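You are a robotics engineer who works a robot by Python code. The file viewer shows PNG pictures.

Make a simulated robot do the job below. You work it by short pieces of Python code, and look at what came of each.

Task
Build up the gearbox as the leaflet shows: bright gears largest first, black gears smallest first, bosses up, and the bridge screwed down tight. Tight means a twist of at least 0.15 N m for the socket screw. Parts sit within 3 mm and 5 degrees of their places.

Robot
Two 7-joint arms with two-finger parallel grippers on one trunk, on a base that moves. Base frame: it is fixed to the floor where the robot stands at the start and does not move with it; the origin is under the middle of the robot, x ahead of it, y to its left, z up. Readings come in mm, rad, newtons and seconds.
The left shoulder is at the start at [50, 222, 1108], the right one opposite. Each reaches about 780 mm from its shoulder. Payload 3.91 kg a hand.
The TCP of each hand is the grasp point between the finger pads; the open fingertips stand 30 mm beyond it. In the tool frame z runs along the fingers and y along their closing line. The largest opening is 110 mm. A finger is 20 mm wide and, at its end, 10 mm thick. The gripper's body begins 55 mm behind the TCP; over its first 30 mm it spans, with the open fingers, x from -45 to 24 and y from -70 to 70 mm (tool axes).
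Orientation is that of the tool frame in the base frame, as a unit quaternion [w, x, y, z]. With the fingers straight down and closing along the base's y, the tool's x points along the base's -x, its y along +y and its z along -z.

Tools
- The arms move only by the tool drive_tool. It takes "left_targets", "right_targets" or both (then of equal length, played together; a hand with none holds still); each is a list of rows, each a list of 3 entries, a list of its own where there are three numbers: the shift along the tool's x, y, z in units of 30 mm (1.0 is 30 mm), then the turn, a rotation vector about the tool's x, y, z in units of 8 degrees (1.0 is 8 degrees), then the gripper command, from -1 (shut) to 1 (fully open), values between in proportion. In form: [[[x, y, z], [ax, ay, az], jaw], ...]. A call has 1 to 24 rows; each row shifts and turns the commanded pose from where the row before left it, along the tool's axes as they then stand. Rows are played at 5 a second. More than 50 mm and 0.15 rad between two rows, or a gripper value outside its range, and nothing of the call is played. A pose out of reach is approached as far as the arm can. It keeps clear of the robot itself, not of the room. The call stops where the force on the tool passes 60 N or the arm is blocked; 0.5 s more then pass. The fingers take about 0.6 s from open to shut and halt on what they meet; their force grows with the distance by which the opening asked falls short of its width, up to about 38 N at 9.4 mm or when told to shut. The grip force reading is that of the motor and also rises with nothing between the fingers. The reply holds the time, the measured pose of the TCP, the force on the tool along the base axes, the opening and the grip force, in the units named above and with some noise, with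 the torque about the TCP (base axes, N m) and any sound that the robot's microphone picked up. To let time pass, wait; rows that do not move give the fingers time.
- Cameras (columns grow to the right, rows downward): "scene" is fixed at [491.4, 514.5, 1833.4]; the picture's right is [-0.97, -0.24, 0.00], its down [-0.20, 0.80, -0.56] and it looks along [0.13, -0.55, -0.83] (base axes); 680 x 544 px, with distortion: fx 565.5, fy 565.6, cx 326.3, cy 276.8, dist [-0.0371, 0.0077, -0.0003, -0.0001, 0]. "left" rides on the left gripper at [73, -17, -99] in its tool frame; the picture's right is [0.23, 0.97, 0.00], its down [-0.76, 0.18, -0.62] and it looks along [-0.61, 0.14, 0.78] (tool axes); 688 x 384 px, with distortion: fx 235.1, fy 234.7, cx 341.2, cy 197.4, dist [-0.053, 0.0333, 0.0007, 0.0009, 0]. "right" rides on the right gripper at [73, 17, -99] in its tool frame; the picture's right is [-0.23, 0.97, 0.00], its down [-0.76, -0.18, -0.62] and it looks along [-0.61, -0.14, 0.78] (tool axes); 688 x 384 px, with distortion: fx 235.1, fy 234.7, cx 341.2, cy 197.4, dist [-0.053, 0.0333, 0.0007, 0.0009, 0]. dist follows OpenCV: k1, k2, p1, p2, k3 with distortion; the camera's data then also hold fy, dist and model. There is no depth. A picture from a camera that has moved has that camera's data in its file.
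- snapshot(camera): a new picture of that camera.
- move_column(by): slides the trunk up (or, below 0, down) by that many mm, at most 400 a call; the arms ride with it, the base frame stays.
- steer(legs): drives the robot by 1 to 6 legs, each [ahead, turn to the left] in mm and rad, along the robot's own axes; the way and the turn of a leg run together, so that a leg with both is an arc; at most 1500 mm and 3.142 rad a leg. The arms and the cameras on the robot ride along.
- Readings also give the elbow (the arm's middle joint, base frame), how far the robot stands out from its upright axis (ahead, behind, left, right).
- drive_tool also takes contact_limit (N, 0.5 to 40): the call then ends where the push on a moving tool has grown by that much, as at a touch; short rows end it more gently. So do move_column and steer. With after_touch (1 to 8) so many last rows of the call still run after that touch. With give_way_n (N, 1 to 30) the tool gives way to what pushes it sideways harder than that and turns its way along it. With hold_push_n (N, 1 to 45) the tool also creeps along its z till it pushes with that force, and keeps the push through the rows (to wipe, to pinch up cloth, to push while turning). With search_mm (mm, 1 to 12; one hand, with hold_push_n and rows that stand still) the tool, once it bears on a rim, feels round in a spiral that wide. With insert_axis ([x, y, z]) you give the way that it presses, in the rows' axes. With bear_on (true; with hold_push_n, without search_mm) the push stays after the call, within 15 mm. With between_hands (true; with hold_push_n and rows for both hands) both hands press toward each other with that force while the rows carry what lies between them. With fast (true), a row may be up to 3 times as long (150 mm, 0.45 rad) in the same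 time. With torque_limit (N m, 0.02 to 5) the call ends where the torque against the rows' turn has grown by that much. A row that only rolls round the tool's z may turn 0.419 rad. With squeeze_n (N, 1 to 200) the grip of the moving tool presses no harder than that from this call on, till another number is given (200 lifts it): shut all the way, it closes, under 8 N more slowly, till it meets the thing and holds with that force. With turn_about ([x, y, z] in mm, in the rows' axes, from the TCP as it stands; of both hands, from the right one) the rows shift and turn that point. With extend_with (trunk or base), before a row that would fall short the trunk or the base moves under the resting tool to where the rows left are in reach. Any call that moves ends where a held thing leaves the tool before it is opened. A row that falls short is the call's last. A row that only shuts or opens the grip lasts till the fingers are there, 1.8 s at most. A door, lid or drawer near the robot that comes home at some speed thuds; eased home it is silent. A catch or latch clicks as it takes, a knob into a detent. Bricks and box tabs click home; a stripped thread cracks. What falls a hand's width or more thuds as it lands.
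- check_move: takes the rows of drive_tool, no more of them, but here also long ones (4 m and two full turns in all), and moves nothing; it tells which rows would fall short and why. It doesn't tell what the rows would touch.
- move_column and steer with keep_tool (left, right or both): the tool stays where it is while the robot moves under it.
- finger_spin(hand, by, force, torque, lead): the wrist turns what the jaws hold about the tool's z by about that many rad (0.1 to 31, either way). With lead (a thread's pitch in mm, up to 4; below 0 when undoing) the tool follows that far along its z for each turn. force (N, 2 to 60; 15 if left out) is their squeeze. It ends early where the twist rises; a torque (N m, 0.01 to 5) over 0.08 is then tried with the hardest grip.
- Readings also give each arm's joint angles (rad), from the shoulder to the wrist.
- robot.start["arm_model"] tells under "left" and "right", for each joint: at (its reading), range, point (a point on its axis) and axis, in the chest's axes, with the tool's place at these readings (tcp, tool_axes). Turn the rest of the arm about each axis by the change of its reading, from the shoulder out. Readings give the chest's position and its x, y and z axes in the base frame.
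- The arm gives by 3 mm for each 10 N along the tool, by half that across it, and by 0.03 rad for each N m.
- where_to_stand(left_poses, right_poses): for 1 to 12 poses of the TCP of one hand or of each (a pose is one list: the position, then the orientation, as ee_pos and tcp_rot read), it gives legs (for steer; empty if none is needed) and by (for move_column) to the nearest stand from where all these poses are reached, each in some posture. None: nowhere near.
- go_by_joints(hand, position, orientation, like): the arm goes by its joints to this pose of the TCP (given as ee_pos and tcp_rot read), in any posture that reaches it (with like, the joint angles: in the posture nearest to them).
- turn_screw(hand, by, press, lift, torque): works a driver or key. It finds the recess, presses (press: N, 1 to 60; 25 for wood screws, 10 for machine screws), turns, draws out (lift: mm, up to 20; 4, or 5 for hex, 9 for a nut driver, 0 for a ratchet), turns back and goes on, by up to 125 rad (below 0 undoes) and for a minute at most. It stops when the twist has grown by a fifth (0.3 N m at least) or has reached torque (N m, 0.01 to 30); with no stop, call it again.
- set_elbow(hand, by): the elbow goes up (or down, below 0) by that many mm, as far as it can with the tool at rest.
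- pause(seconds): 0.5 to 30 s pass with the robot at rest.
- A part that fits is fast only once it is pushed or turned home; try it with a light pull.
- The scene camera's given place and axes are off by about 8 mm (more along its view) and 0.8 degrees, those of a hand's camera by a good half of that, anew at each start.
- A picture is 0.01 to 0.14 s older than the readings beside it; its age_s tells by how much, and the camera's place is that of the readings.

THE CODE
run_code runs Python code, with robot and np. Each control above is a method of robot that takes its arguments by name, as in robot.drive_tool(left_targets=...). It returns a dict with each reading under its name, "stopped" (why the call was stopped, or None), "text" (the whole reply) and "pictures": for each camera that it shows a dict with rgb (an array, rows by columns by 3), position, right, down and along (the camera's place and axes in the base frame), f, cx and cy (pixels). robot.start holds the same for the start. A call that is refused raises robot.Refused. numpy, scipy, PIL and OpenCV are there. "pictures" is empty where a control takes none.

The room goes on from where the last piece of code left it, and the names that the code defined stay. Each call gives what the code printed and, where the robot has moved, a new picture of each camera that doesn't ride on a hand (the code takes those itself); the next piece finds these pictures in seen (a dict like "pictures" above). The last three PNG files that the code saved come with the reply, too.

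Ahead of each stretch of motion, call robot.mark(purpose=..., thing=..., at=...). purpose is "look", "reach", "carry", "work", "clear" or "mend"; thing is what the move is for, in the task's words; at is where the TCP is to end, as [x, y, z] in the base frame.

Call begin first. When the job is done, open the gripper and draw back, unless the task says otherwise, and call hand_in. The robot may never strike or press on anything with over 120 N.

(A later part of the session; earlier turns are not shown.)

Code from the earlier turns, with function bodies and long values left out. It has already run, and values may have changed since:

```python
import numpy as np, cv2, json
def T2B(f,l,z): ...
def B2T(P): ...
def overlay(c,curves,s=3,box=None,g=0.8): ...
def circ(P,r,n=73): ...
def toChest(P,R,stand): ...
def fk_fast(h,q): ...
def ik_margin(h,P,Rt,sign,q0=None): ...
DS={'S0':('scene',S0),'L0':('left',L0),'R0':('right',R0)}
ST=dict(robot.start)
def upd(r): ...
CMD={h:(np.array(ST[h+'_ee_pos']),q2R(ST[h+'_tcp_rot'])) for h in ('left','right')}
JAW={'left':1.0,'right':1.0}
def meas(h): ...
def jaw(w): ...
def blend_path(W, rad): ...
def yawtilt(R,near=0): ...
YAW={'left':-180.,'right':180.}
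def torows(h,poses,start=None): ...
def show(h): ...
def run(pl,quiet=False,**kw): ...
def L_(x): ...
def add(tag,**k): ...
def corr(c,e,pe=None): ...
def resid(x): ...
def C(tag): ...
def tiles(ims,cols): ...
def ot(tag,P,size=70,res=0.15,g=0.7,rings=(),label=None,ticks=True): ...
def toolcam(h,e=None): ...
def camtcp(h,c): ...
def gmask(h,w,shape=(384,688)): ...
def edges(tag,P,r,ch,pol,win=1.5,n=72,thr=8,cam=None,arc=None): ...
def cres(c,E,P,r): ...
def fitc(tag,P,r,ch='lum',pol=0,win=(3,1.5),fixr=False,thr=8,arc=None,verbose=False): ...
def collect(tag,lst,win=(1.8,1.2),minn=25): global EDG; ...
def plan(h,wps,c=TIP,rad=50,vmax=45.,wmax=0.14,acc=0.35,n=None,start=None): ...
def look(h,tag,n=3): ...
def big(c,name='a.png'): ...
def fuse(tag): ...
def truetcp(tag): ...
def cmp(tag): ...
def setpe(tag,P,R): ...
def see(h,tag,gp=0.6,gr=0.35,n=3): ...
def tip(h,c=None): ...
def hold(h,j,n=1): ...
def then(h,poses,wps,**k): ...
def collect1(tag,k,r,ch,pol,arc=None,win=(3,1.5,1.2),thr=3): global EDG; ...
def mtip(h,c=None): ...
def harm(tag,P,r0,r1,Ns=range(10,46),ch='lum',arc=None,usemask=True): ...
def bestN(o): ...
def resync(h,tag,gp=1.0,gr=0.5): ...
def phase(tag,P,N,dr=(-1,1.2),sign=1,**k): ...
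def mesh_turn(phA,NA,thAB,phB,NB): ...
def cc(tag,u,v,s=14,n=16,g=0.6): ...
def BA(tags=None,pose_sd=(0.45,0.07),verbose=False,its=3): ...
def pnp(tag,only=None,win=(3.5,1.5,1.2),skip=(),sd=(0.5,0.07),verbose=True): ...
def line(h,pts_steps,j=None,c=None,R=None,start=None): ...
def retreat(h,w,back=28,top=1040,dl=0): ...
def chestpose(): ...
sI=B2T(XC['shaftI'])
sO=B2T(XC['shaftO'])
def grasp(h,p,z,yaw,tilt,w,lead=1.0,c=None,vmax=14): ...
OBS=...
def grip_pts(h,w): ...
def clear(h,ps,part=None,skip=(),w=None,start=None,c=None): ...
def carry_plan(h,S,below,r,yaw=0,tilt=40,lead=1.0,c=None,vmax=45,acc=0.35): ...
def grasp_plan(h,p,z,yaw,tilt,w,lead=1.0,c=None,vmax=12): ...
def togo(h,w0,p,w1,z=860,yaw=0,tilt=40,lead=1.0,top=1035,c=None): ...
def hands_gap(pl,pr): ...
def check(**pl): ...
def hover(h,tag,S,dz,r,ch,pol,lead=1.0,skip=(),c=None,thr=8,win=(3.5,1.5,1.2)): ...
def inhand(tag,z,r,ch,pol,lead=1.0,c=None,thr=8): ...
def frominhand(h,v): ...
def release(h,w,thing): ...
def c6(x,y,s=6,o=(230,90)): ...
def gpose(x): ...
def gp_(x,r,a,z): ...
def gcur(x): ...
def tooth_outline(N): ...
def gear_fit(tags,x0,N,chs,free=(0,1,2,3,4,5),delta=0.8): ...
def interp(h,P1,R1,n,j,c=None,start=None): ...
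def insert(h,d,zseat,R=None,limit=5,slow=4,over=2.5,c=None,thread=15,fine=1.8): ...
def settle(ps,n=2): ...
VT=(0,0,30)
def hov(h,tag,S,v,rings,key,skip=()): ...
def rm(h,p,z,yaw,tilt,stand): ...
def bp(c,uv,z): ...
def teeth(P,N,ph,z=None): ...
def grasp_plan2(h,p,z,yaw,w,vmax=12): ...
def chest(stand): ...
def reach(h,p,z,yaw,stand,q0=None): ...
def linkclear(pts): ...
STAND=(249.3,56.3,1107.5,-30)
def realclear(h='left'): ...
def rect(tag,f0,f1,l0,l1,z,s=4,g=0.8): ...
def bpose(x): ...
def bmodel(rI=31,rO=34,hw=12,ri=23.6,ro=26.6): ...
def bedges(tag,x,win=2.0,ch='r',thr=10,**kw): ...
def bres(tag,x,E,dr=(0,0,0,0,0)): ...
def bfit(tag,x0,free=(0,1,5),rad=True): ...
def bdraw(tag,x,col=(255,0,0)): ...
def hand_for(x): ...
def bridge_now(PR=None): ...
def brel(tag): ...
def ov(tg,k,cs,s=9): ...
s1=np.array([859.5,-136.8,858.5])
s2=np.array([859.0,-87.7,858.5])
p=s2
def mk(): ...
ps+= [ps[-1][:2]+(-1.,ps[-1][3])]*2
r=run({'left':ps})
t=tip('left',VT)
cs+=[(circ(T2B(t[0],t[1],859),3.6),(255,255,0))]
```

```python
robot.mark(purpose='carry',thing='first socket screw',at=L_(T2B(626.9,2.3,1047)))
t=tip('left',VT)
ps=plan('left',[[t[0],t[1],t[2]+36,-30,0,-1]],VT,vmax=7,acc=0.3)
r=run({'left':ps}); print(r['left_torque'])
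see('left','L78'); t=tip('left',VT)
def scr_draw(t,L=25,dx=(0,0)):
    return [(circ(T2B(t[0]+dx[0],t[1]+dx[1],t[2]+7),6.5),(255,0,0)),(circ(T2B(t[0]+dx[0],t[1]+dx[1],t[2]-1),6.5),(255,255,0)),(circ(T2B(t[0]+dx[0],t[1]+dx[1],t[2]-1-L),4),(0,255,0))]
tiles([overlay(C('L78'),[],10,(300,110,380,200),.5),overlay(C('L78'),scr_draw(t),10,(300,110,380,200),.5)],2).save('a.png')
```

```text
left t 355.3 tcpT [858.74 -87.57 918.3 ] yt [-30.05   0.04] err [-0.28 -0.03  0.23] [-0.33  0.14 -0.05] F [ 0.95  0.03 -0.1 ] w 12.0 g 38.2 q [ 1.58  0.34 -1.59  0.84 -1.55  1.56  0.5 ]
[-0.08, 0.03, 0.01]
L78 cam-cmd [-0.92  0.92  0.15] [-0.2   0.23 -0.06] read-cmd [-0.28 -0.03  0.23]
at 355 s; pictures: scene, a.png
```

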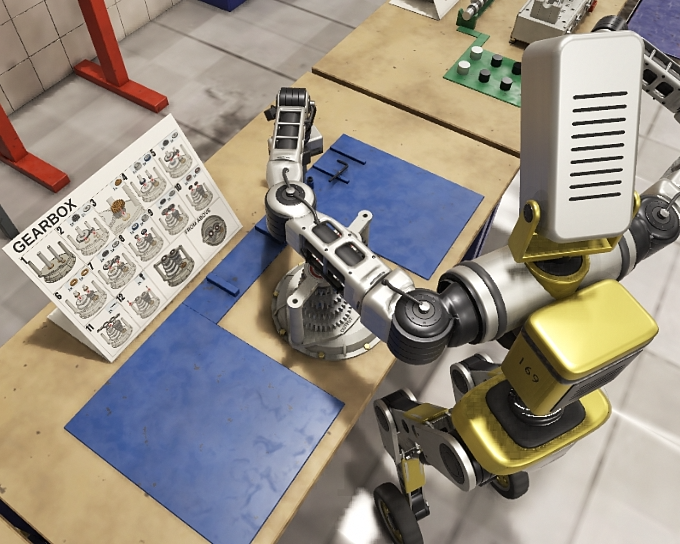

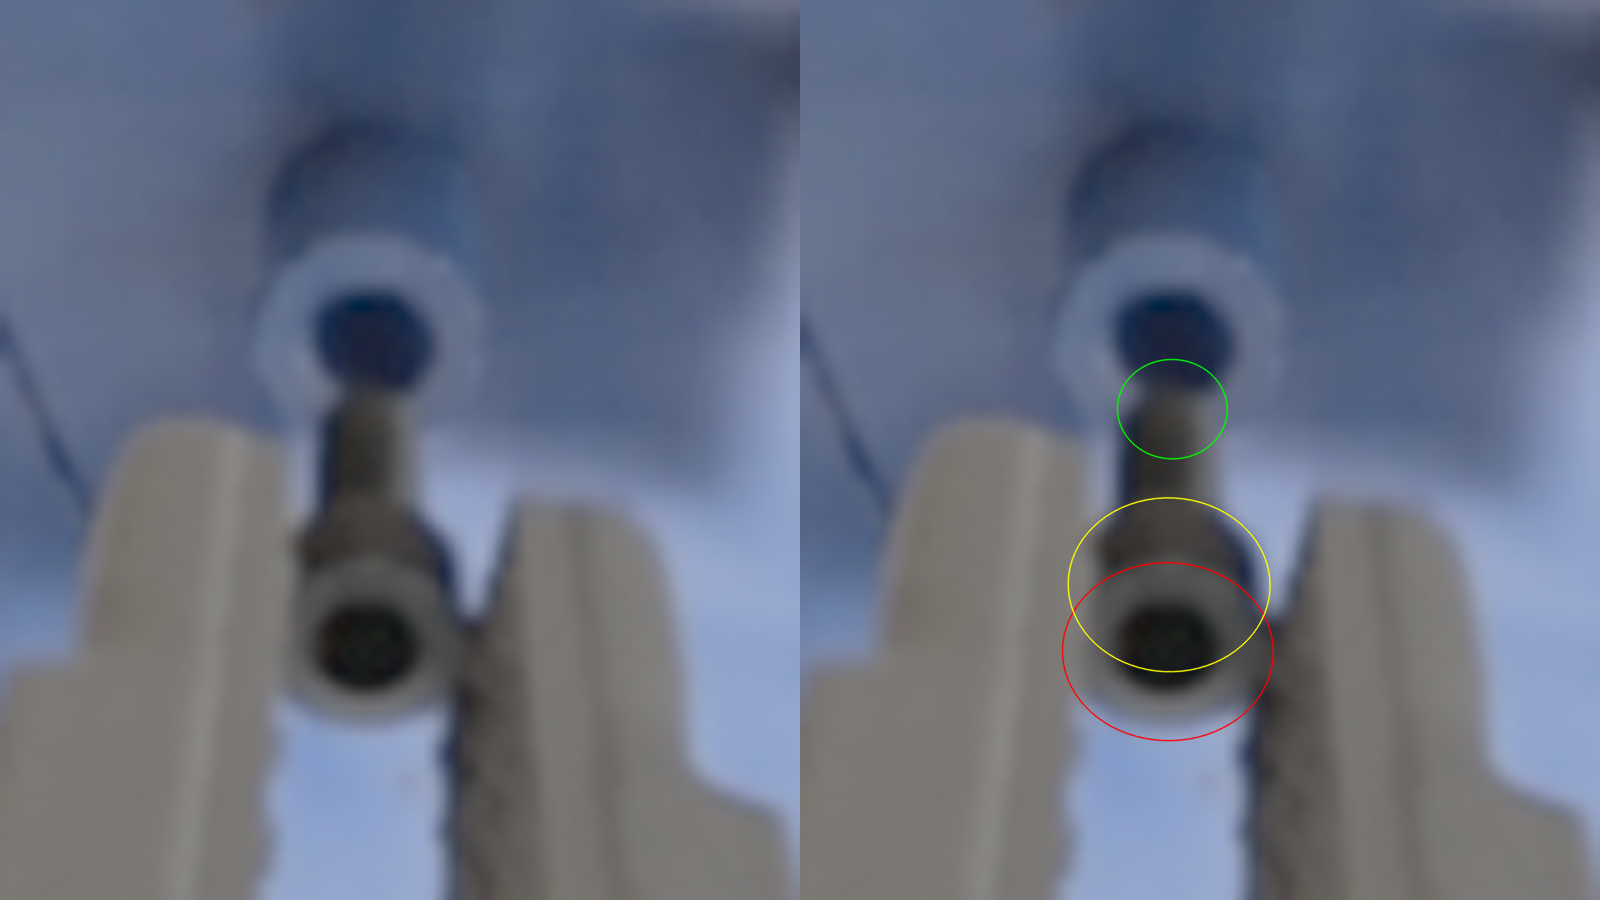

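```python
t=tip('left',VT); hR=np.array([626.9,2.3]); hL=np.array([623.9,239.3])
ps=settle(plan('left',[[t[0]-5,t[1]+2,915,-30,0,-1],[700,-30,1050,-30,0,-1],[hR[0],hR[1],1052,-30,0,-1],[hR[0],hR[1],1036,-30,0,-1]],VT,rad=[20,45,13],vmax=26,acc=0.25),2)
clear('left',ps,part=(4,-27),w=12,c=VT)
if len(ps)<=24 and check(left=ps):
    r=run({'left':ps})
    see('left','L79',gp=0.8); t=tip('left',VT); print(t)
    big(DS['L79'][1],'b.png')
    cs=scr_draw(t)+[(circ(T2B(hR[0],hR[1],1003.1),4.2),(0,255,255)),(circ(T2B(hR[0],hR[1],1003.1),14),(0,255,255))]
    tiles([overlay(C('L79'),[],10,(300,105,380,200),.7),overlay(C('L79'),cs,10,(300,105,380,200),.7)],2).save('a.png')
```

```text
left 18 rows; clearance [('part-brA', 5.8, 15), ('part-postR', 17.8, 15), ('part-B4', 23.9, 15), ('brA', 32.8, 15)]
every row is in reach
left t 359.0 tcpT [ 626.04    1.51 1065.4 ] yt [-30.05  -0.3 ] err [-0.86 -0.79 -0.6 ] [ 0.25  0.21 -0.05] F [ 0.22 -0.03 -0.4 ] w 12.0 g 38.1 q [ 1.97  0.75 -1.5   2.01 -1.15  1.75  1.31]
L79 cam-cmd [-1.05 -0.87 -0.45] [ 0.13  0.16 -0.14] read-cmd [-0.86 -0.79 -0.6 ]
[ 626.1     1.67 1035.58]
at 359 s; pictures: scene, b.png, a.png
```

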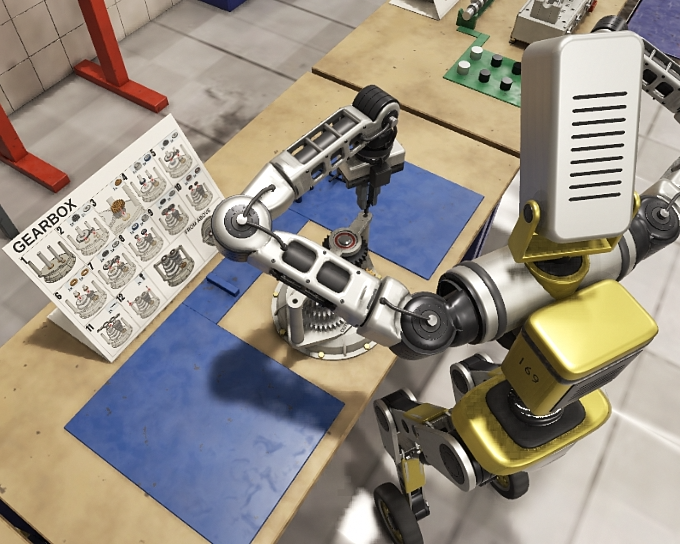

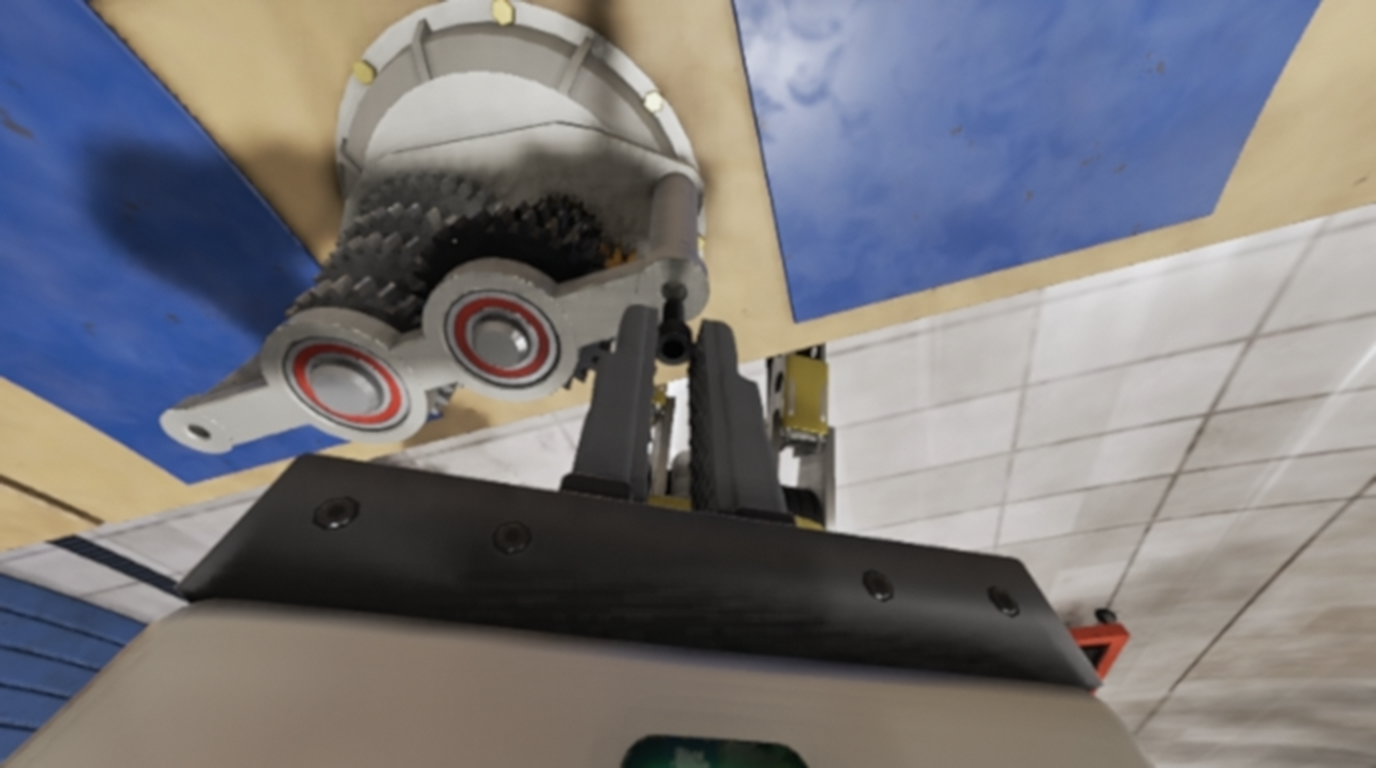

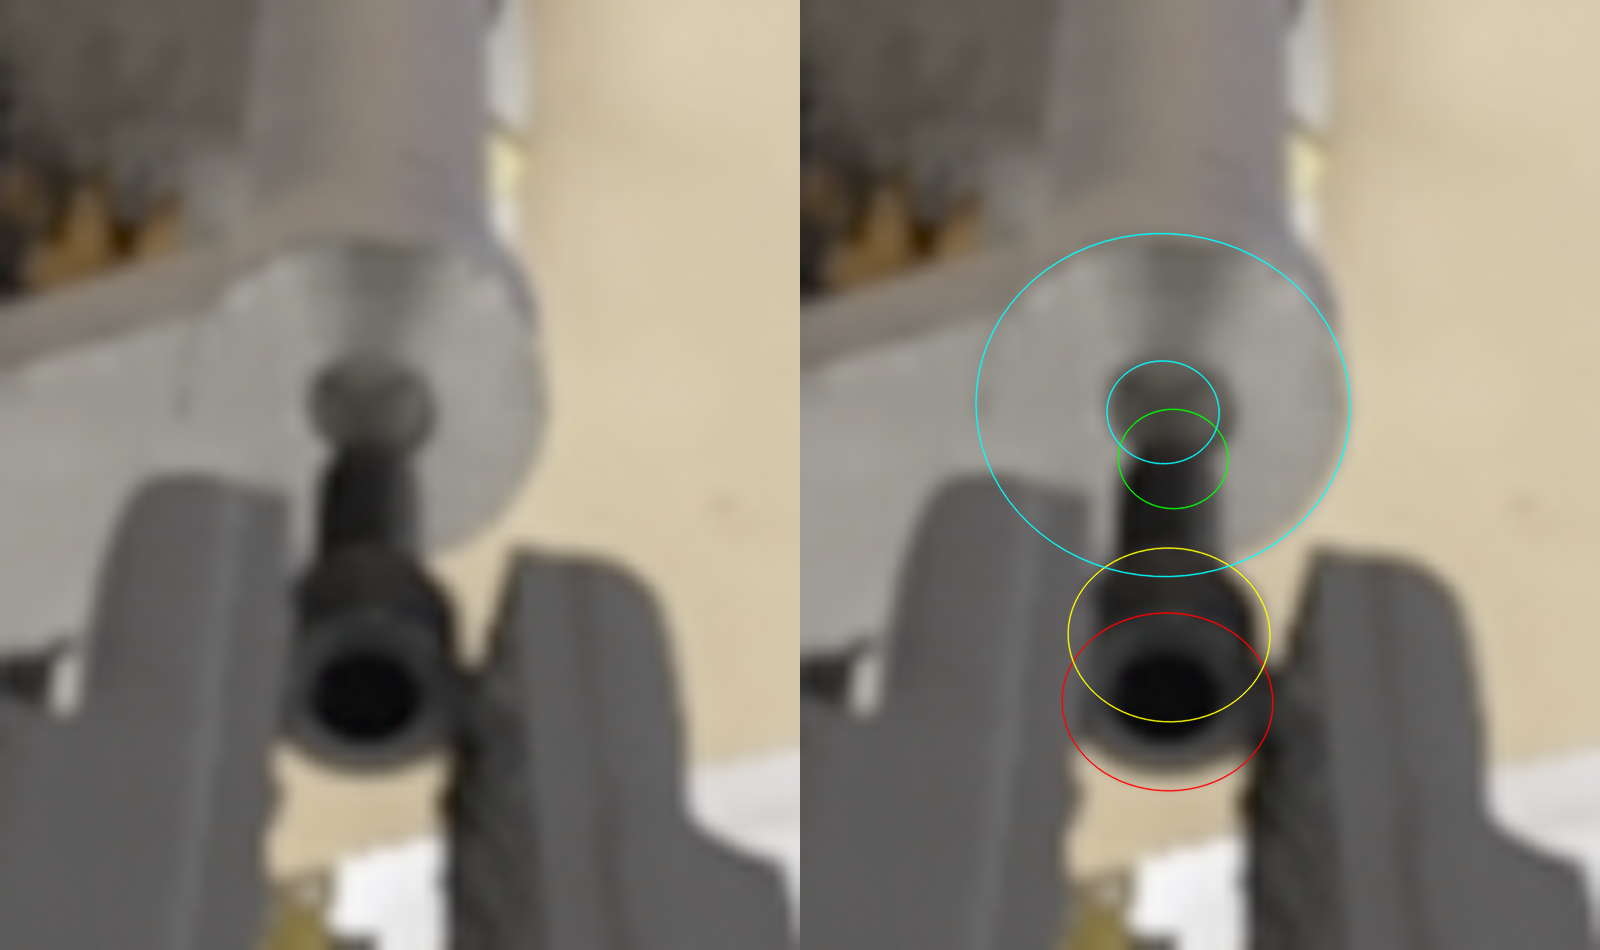

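```python
t=tip('left',VT); x,y=t[0]+0.45,t[1]+0.4
ps=line('left',[([x,y,1031],3),([x,y,1020],1.6),([x,y,1004.5],1.5)],c=VT); ps=settle(ps,2); print(len(ps))
r=run({'left':ps},contact_limit=4); print(mtip('left',VT),r.get('left_mean force'),r['left_torque'])
def scrlook(tag,h):
    see('left',tag,gp=0.8); t=tip('left',VT); print('tip',t)
    cs=scr_draw(t,22)+[(circ(T2B(h[0],h[1],1003.1),4.2),(0,255,255)),(circ(T2B(h[0],h[1],1003.1),14),(0,255,255))]
    tiles([overlay(C(tag),[],10,(300,115,380,210),.7),overlay(C(tag),cs,10,(300,115,380,210),.7)],2).save('a.png')
scrlook('L80',hR)
```

```text
22
STOPPED: stopped in row 16 (left hand): the force on the tool changed by as much as was asked; the commanded pose now lies on the row's line, as far along as the tool got
left t 362.8 tcpT [ 627.72    2.44 1042.8 ] yt [-29.9   -0.14] err [0. 0. 0.] [0. 0. 0.] F [2.78 2.29 0.9 ] w 11.9 g 37.8 q [ 1.93  0.76 -1.52  2.05 -1.21  1.71  1.32]
[ 627.74    2.62 1012.8 ] None [-0.01, -0.04, -0.02]
L80 cam-cmd [ 1.71 -0.58  0.51] [-0.1  -0.04 -0.09] read-cmd [0. 0. 0.]
tip [ 628.42    2.38 1013.  ]
at 363 s; pictures: scene, a.png
```

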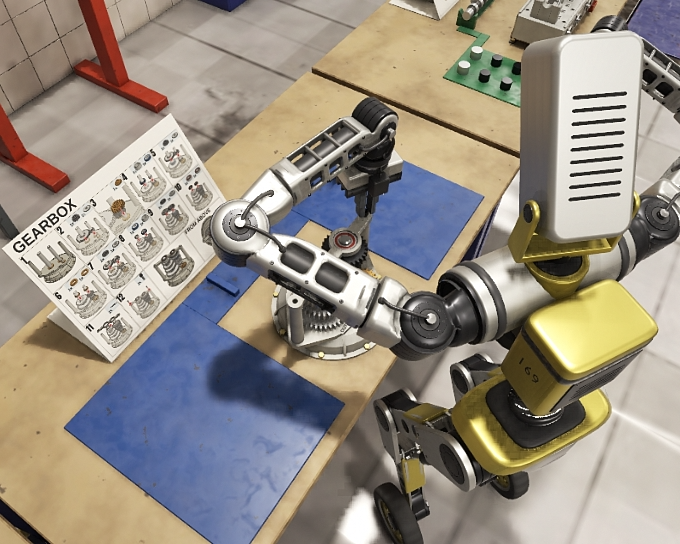

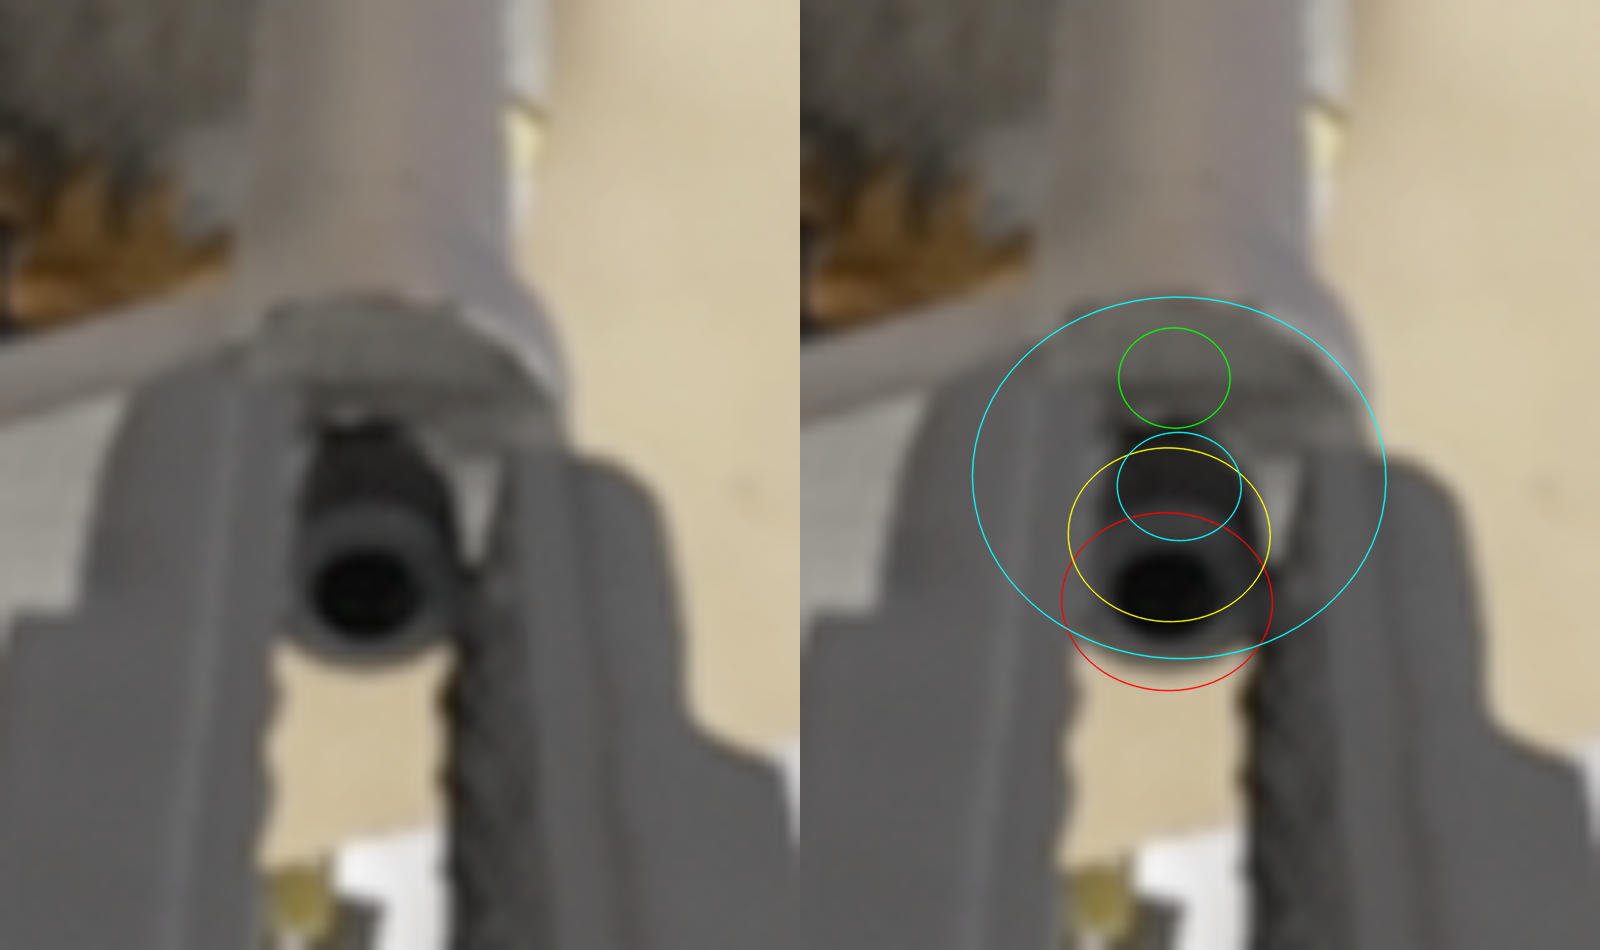

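```python
r=upd(robot.pause(seconds=0.5)); print(B2T(np.array(r['left_mean force'])) if 'left_mean force' in r else r['left_contact_force'],r['left_torque'],mtip('left',VT))
for tg in ('L79','L80'):
    c=C(tg); P,R=truetcp(tg); print(tg,'tip',B2T(P+R@np.array(VT,float)))
    for nm,P0,rr,ch,pol,arc in [('shaftI',sI,8.6,'lum',0,None),('shaftO',sO,11.6,'lum',0,None),('sealS',(626.2,75.2,1001.2),19.3,'red',1,None),('sealS',(626.2,75.2,1001.2),14.7,'red',-1,None),('sealL',(625.1,153.3,1001.2),22.2,'red',1,None),('sealL',(625.1,153.3,1001.2),17.7,'red',-1,None),('holeL',(623.9,239.3,1003.1),4.2,'lum',1,None),('holeR',(626.9,2.3,1003.1),4.6,'lum',1,(-150,90)),('bossR',(626.9,2.3,1003.1),14,'b',0,(-190,30))]:
        f=fitc(tg,T2B(*P0),rr,ch,pol,win=(2,1.2),thr=4,arc=arc); print('  ',nm,f and (np.round(B2T(f[0])[:2]-np.array(P0[:2]),2),np.round(f[1:],2)))
```

```text
[2.68 1.86 0.82] [0.04, -0.07, 0.02] [ 627.64    2.59 1012.8 ]
L79 tip [ 626.1     1.67 1035.58]
   shaftI (array([-0.82,  1.28]), array([ 8.97, 54.  ,  0.16]))
   shaftO (array([-0.62,  0.67]), array([11.5, 55. ,  0.1]))
   sealS (array([-0.2 ,  0.47]), array([19.22, 72.  ,  0.1 ]))
   sealS (array([-0.14,  0.24]), array([14.84, 72.  ,  0.22]))
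   sealL (array([-0.19,  0.45]), array([22.22, 72.  ,  0.09]))
   sealL (array([-0.07,  0.07]), array([17.78, 65.  ,  0.19]))
   holeL (array([ 0.12, -1.36]), array([ 3.95, 72.  ,  0.2 ]))
   holeR (array([-0.16, -0.6 ]), array([ 4.89, 72.  ,  0.1 ]))
   bossR (array([ 0.2 , -0.73]), array([13.34, 54.  ,  0.15]))
L80 tip [ 628.42    2.38 1013.  ]
   shaftI (array([-0.21,  0.8 ]), array([ 9.23, 45.  ,  0.22]))
   shaftO (array([-0.04,  2.16]), array([11.72, 38.  ,  0.13]))
   sealS (array([0.3 , 1.29]), array([19.43, 72.  ,  0.07]))
   sealS (array([0.38, 1.03]), array([14.9 , 72.  ,  0.24]))
   sealL (array([0.41, 1.92]), array([22.42, 55.  ,  0.08]))
   sealL (array([0.73, 1.19]), array([17.94, 51.  ,  0.18]))
   holeL (array([0.8 , 0.75]), array([ 4.01, 72.  ,  0.25]))
   holeR (array([ 1.48, -0.11]), array([ 3.7 , 35.  ,  0.12]))
   bossR (array([0.  , 1.61]), array([14.76, 28.  ,  0.11]))
at 363 s; pictures: scene
```

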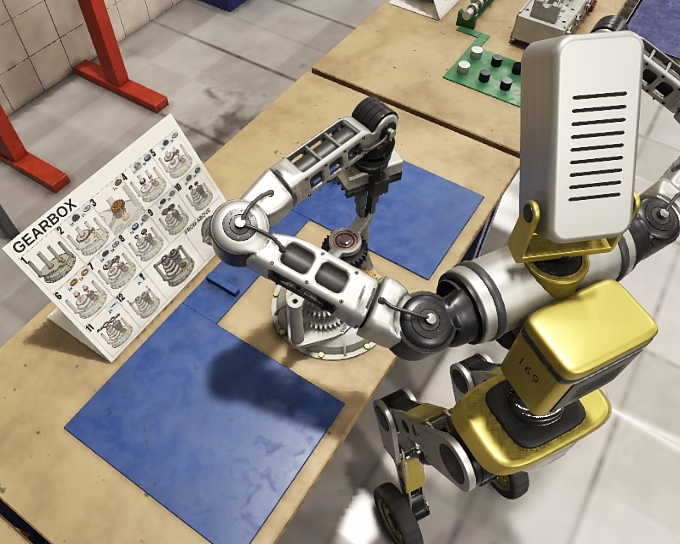

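```python
t=tip('left',VT); x,y=t[0]+0.55,t[1]+0.55
ps=line('left',[([x,y,t[2]],3),([x,y,t[2]-0.1],3),([x,y,1004.5],1.0)],c=VT); ps=settle(ps,2); print(len(ps))
r=run({'left':ps},contact_limit=5); print(mtip('left',VT),r.get('left_mean force'),r['left_torque'])
scrlook('L81',hR)
def lmoff(tg):
    o=[]
    for P0,rr,ch,pol in [((626.2,75.2,1001.2),19.3,'red',1),((626.2,75.2,1001.2),14.7,'red',-1),((625.1,153.3,1001.2),22.2,'red',1),((625.1,153.3,1001.2),17.7,'red',-1)]:
        f=fitc(tg,T2B(*P0),rr,ch,pol,win=(2.5,1.2),thr=4)
        if f and f[2]>40: o.append(B2T(f[0])[:2]-np.array(P0[:2]))
    P,R=truetcp(tg); t=B2T(P+R@np.array(VT,float)); print(tg,'seal offsets',np.round(o,2).tolist(),'tip',t); return np.array(o)
o=lmoff('L81')
```

```text
13
STOPPED: stopped in row 6 (left hand): the force on the tool changed by as much as was asked; the commanded pose now lies on the row's line, as far along as the tool got
left t 365.0 tcpT [ 627.72    2.44 1042.8 ] yt [-30.05  -0.1 ] err [0. 0. 0.] [0. 0. 0.] F [-0.01 -0.85  0.2 ] w 11.9 g 38.0 q [ 1.92  0.76 -1.52  2.05 -1.21  1.71  1.32]
[ 627.73    2.56 1012.8 ] None [-0.03, 0.01, 0.01]
L81 cam-cmd [ 1.73 -0.61  0.59] [-0.05  0.04 -0.04] read-cmd [0. 0. 0.]
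tip [ 628.42    2.31 1013.04]
L81 seal offsets [[0.4, 1.17], [0.45, 0.97], [0.53, 1.73], [0.91, 0.96]] tip [ 628.42    2.31 1013.04]
at 365 s; pictures: scene, a.png
```

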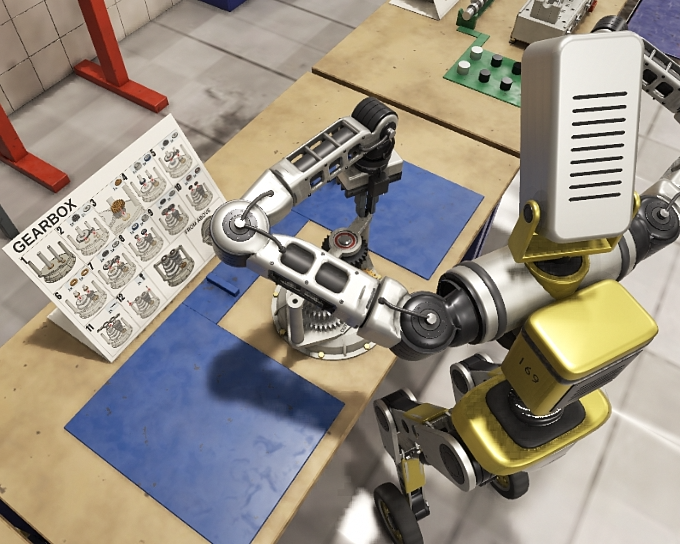

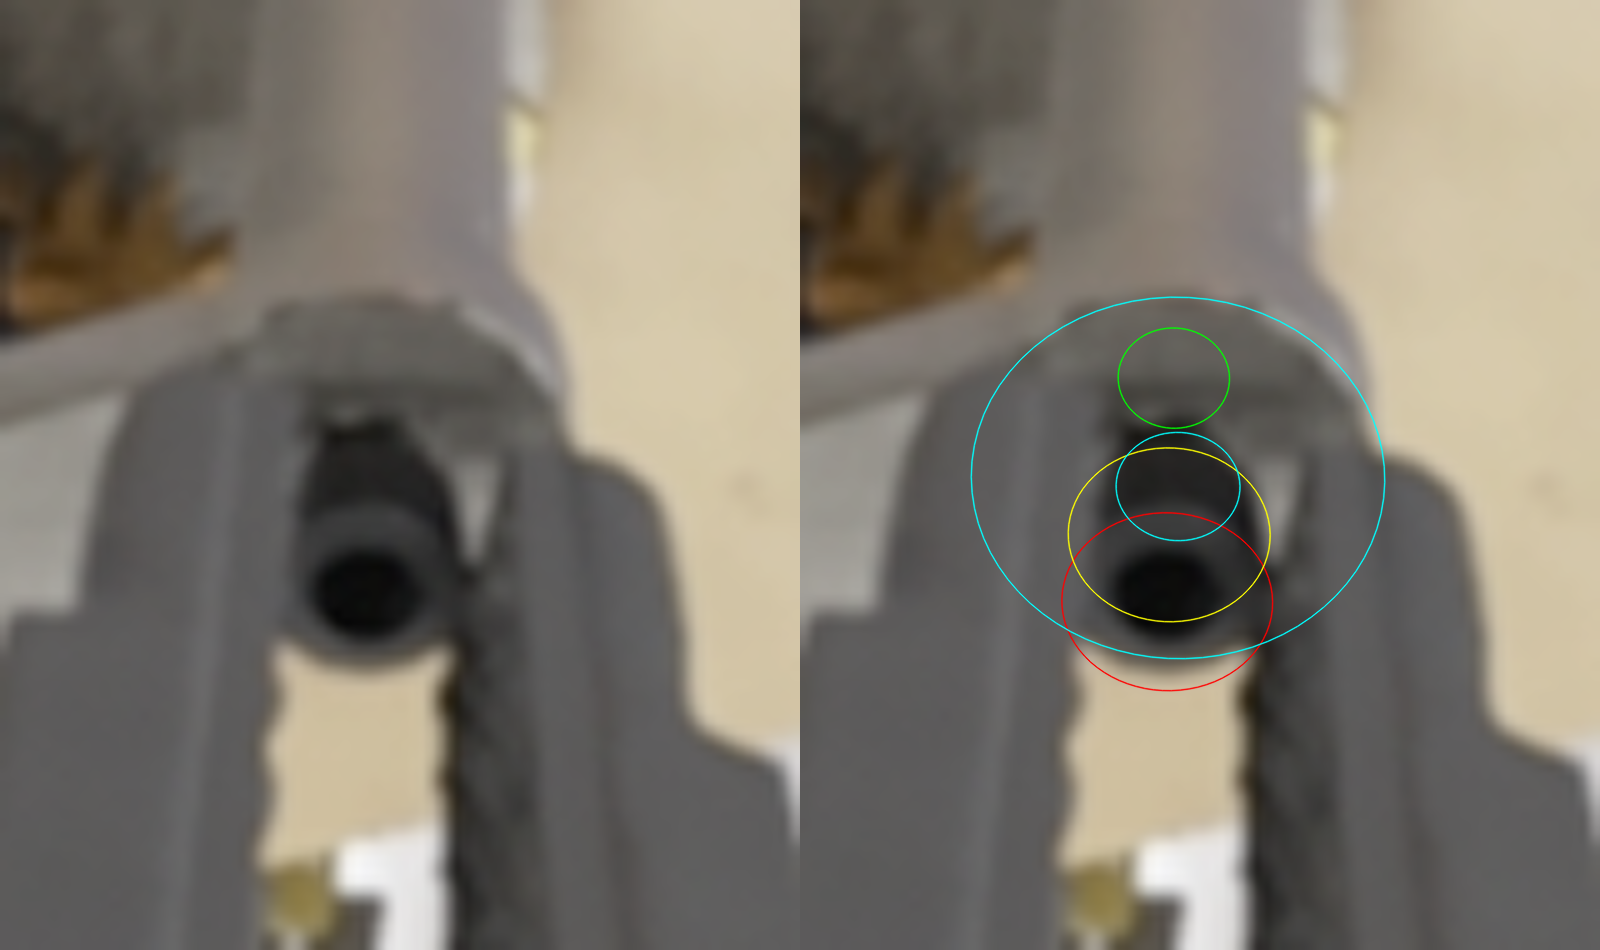

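```python
robot.mark(purpose='work',thing='first socket screw',at=L_(T2B(hR[0],hR[1],1034.2)))
r=upd(robot.finger_spin(hand='left',by=12.6,force=15,lead=1.25)); print(r['text'])
CMD['left']=meas('left'); YAW['left']=yawtilt(CMD['left'][1],YAW['left'])[0]; JAW['left']=jaw(ST['left_gripper_width'])
print(mtip('left',VT),yawtilt(CMD['left'][1],YAW['left']))
scrlook('L82',hR)
```

```text
time_s: 400.0
left_ee_pos: [591.3, -211.1, 1040.7]
left_tcp_rot: [0.003, 0.441, 0.897, 0.0]
left_contact_force: [-0.4, -0.9, -0.2]
left_mean force: [-0.07, 0.08, 0.14]
left_torque: [-0.02, 0.02, 0.01]
left_gripper_width: 20.2
left_grip_force: 0.0
left_joint angles: [1.508, 0.681, -1.056, 2.063, -1.384, 2.012, -1.77]
left_elbow: [746.2, -4.5, 1105.7]
right_ee_pos: [205.5, -575.5, 1040.4]
right_tcp_rot: [0.001, 0.843, -0.538, -0.003]
right_contact_force: [1.0, -0.4, 0.1]
right_mean force: [0.22, -0.01, 0.17]
right_torque: [-0.01, -0.02, -0.01]
right_gripper_width: 39.8
right_grip_force: 0.1
right_joint angles: [1.836, 1.309, -1.48, 1.812, -1.415, 1.894, 0.791]
right_elbow: [-43.6, -465.4, 1136.7]
trunk travel left (down, up): [-348.0, 135.0]
robot x, y, heading: [252.5, -31.6, -0.872]
stands out: [481.0, 293.0, 465.0, 565.0]
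chest position: [254.4, -31.6, 1109.5]
chest axes: [[0.6399, -0.7684, 0.0], [0.7684, 0.6399, 0.0], [0.0, 0.0, 1.0]]
fingers rolled: 12.601
strokes: 5
[ 628.02    3.85 1010.7 ] (np.float64(147.63936567434757), np.float64(-0.30864763112246324))
L82 cam-cmd [-0.73 -0.87  0.68] [ 0.07  0.03 -0.04] read-cmd [0. 0. 0.]
tip [ 627.73    3.5  1010.97]
at 400 s; pictures: scene, a.png
```

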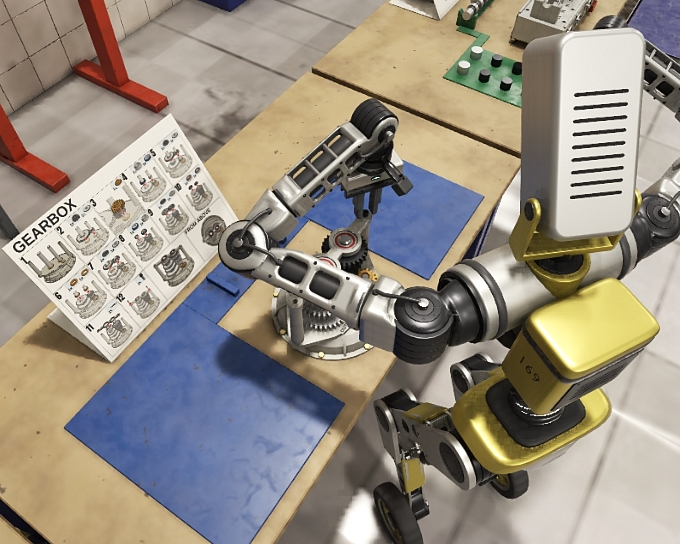

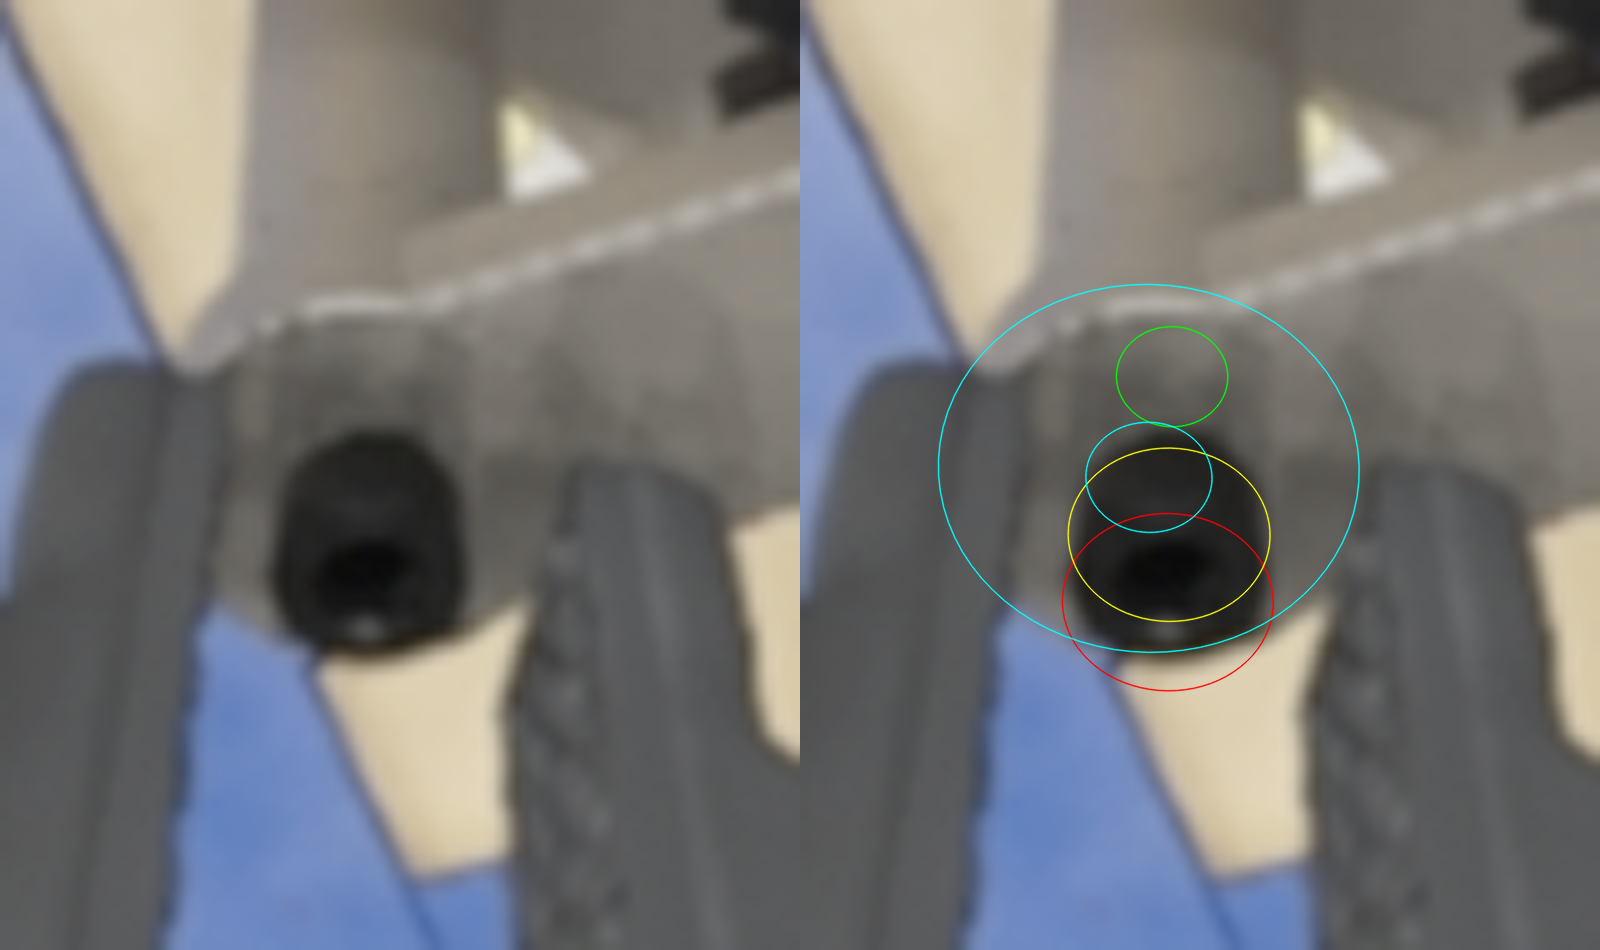

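```python
YAW['left']=-212.4
big(DS['L82'][1],'b.png')
o=lmoff('L82')
c=C('L82'); P,R=truetcp('L82'); t=B2T(P+R@np.array(VT,float))
f=fitc('L82',T2B(626.9,2.3,1003.1),14,'b',0,win=(2,1.2),thr=4); print('boss',f and (B2T(f[0]),np.round(f[1:],2)))
def headcurves(h,gap): return [(circ(T2B(h[0],h[1],1003.1+gap+8),6.3),(255,0,0)),(circ(T2B(h[0],h[1],1003.1+gap+8),3.4),(255,0,0)),(circ(T2B(h[0],h[1],1003.1+gap),6.5),(255,255,0)),(circ(T2B(h[0],h[1],1003.1),14),(0,255,255)),(circ(T2B(h[0],h[1],991.1),14),(0,155,255))]
hh=hR+o.mean(0); print(hh)
tiles([overlay(c,headcurves(hh,g),9,(305,125,375,200),.45) for g in (0,2,4,6.3)],2).save('a.png')
```

```text
L82 seal offsets [[1.39, 1.55], [1.19, 1.4], [1.46, 1.96], [1.4, 1.69]] tip [ 627.73    3.5  1010.97]
boss (array([ 627.92,    3.24, 1003.1 ]), array([14.05, 20.  ,  0.17]))
[628.26   3.95]
at 400 s; pictures: b.png, a.png
```

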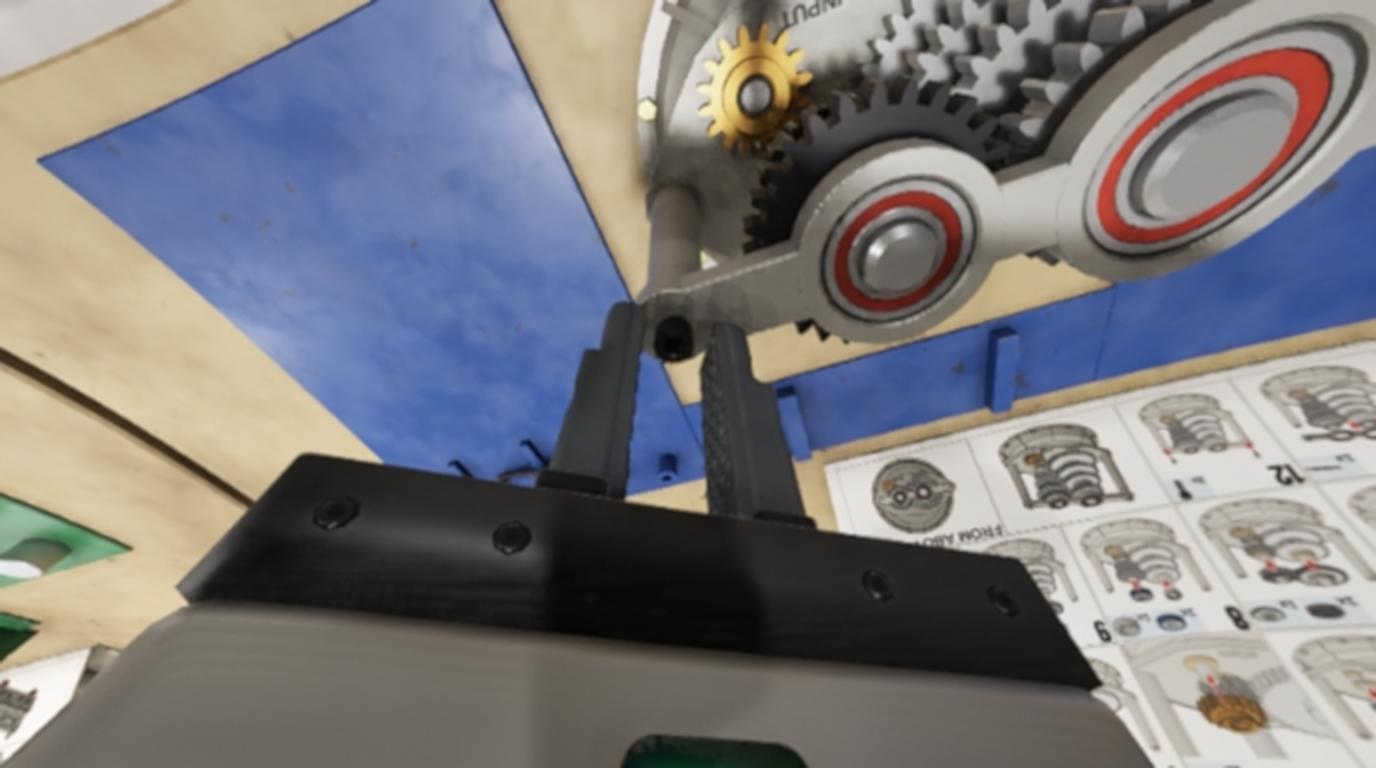

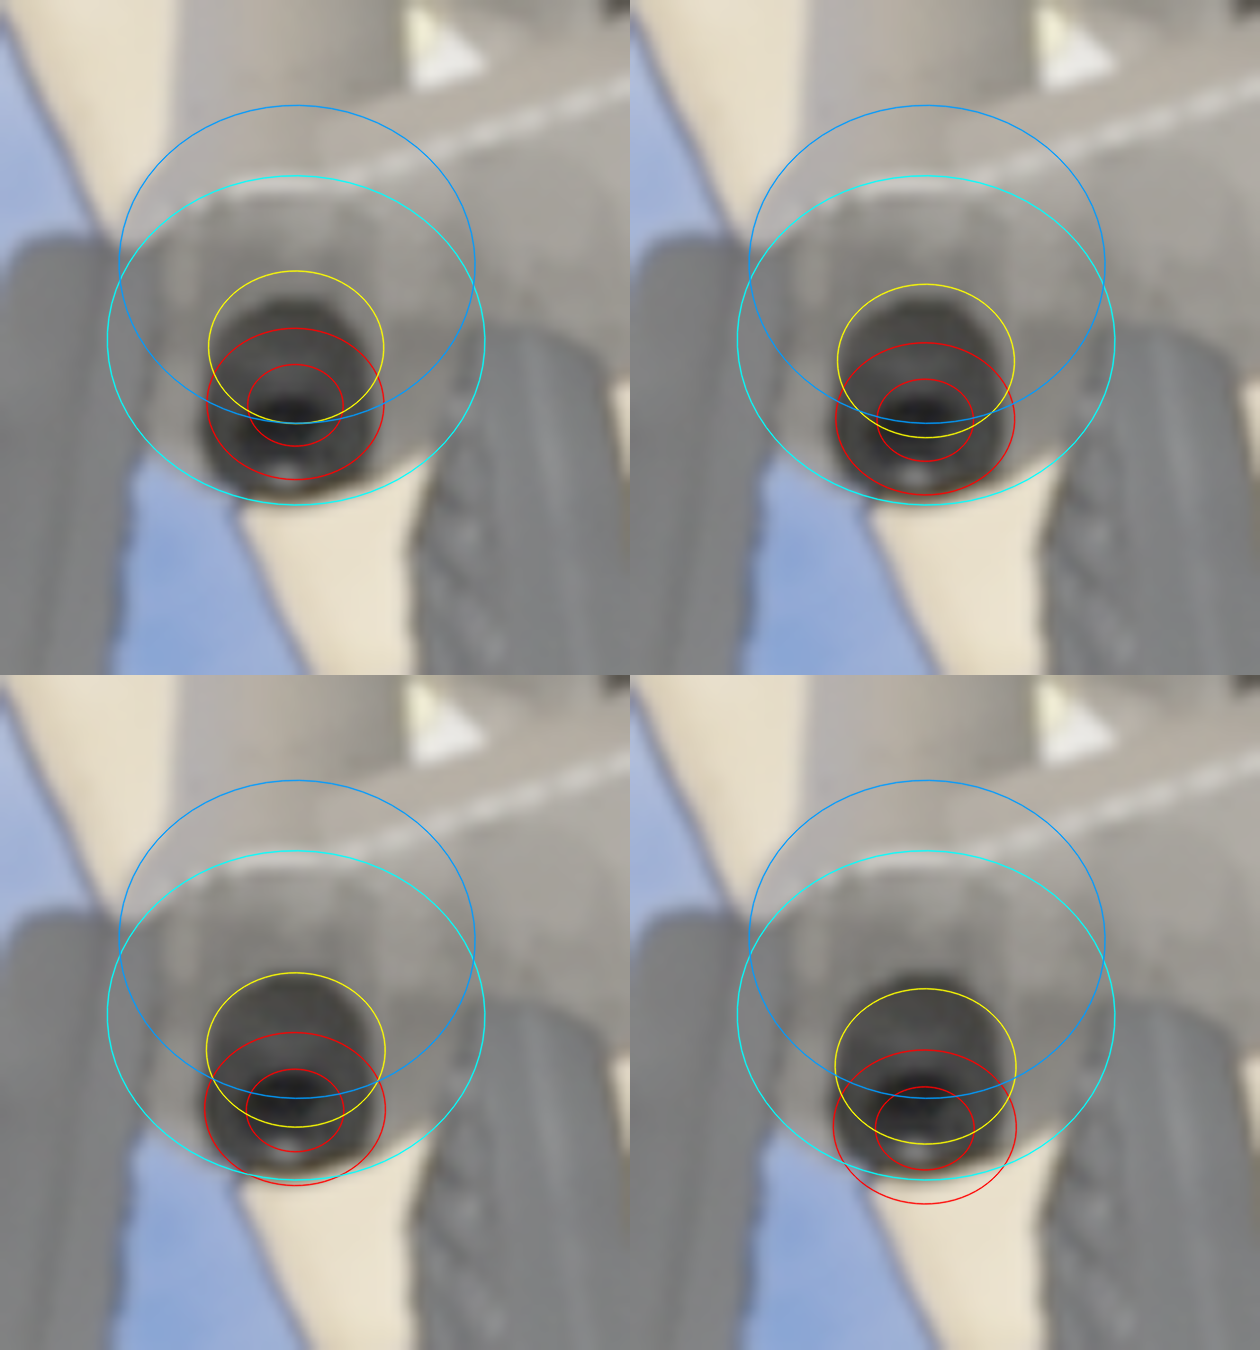

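```python
OBS['scrR']=[626.9,2.3,6.5,1016]
p=s1; t=tip('left',VT); realclear()
ps=plan('left',[[t[0],t[1],1040,-212,0,jaw(21)],[770,-85,1025,-160,0,jaw(28)],[p[0],p[1],950,-120,0,jaw(28)],[p[0],p[1],892,-120,0,jaw(28)]],VT,rad=[14,50,30],vmax=40)
clear('left',ps,c=VT)
if check(left=ps+plan('left',[[p[0],p[1],851,-120,0,jaw(28)]],VT,start=ps[-1][:2]) if False else ps):
    robot.mark(purpose='reach',thing='second socket screw',at=L_(T2B(p[0],p[1],882.2)))
    r=run({'left':ps}); realclear()
    see('left','L83'); big(DS['L83'][1],'b.png')
    cs=[]
    for s_ in (s1,s2): cs+=[(circ(T2B(s_[0],s_[1],859),6.5),(255,0,0)),(circ(T2B(s_[0],s_[1],851),8.5),(0,255,0))]
    overlay(C('L83'),cs,8,(250,90,430,220),.6).save('a.png')
```

```text
elbow [ 702.  252. 1104.] [ 703.  251. 1106.] wrist [ 627.    4. 1230.] link axis to posts 114
left 16 rows; clearance [('scrR', 6.9, 0), ('brA', 10.5, 0), ('brB', 18.2, 0), ('postR', 22.5, 0)]
every row is in reach
left t 403.7 tcpT [ 858.32 -137.    921.  ] yt [-119.87    0.18] err [-1.18 -0.2  -1.  ] [-0.06  0.25  0.13] F [-0.03  0.95 -0.5 ] w 28.4 g 0.2 q [ 1.58  0.07 -1.6   0.43 -1.54  1.57 -1.2 ]
elbow [ 663.   74. 1113.] [ 663.   71. 1116.] wrist [ 860. -137. 1112.] link axis to posts 106
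L83 cam-cmd [-0.25 -0.   -0.61] [-0.09  0.23  0.06] read-cmd [-1.18 -0.2  -1.  ]
at 404 s; pictures: scene, b.png, a.png
```

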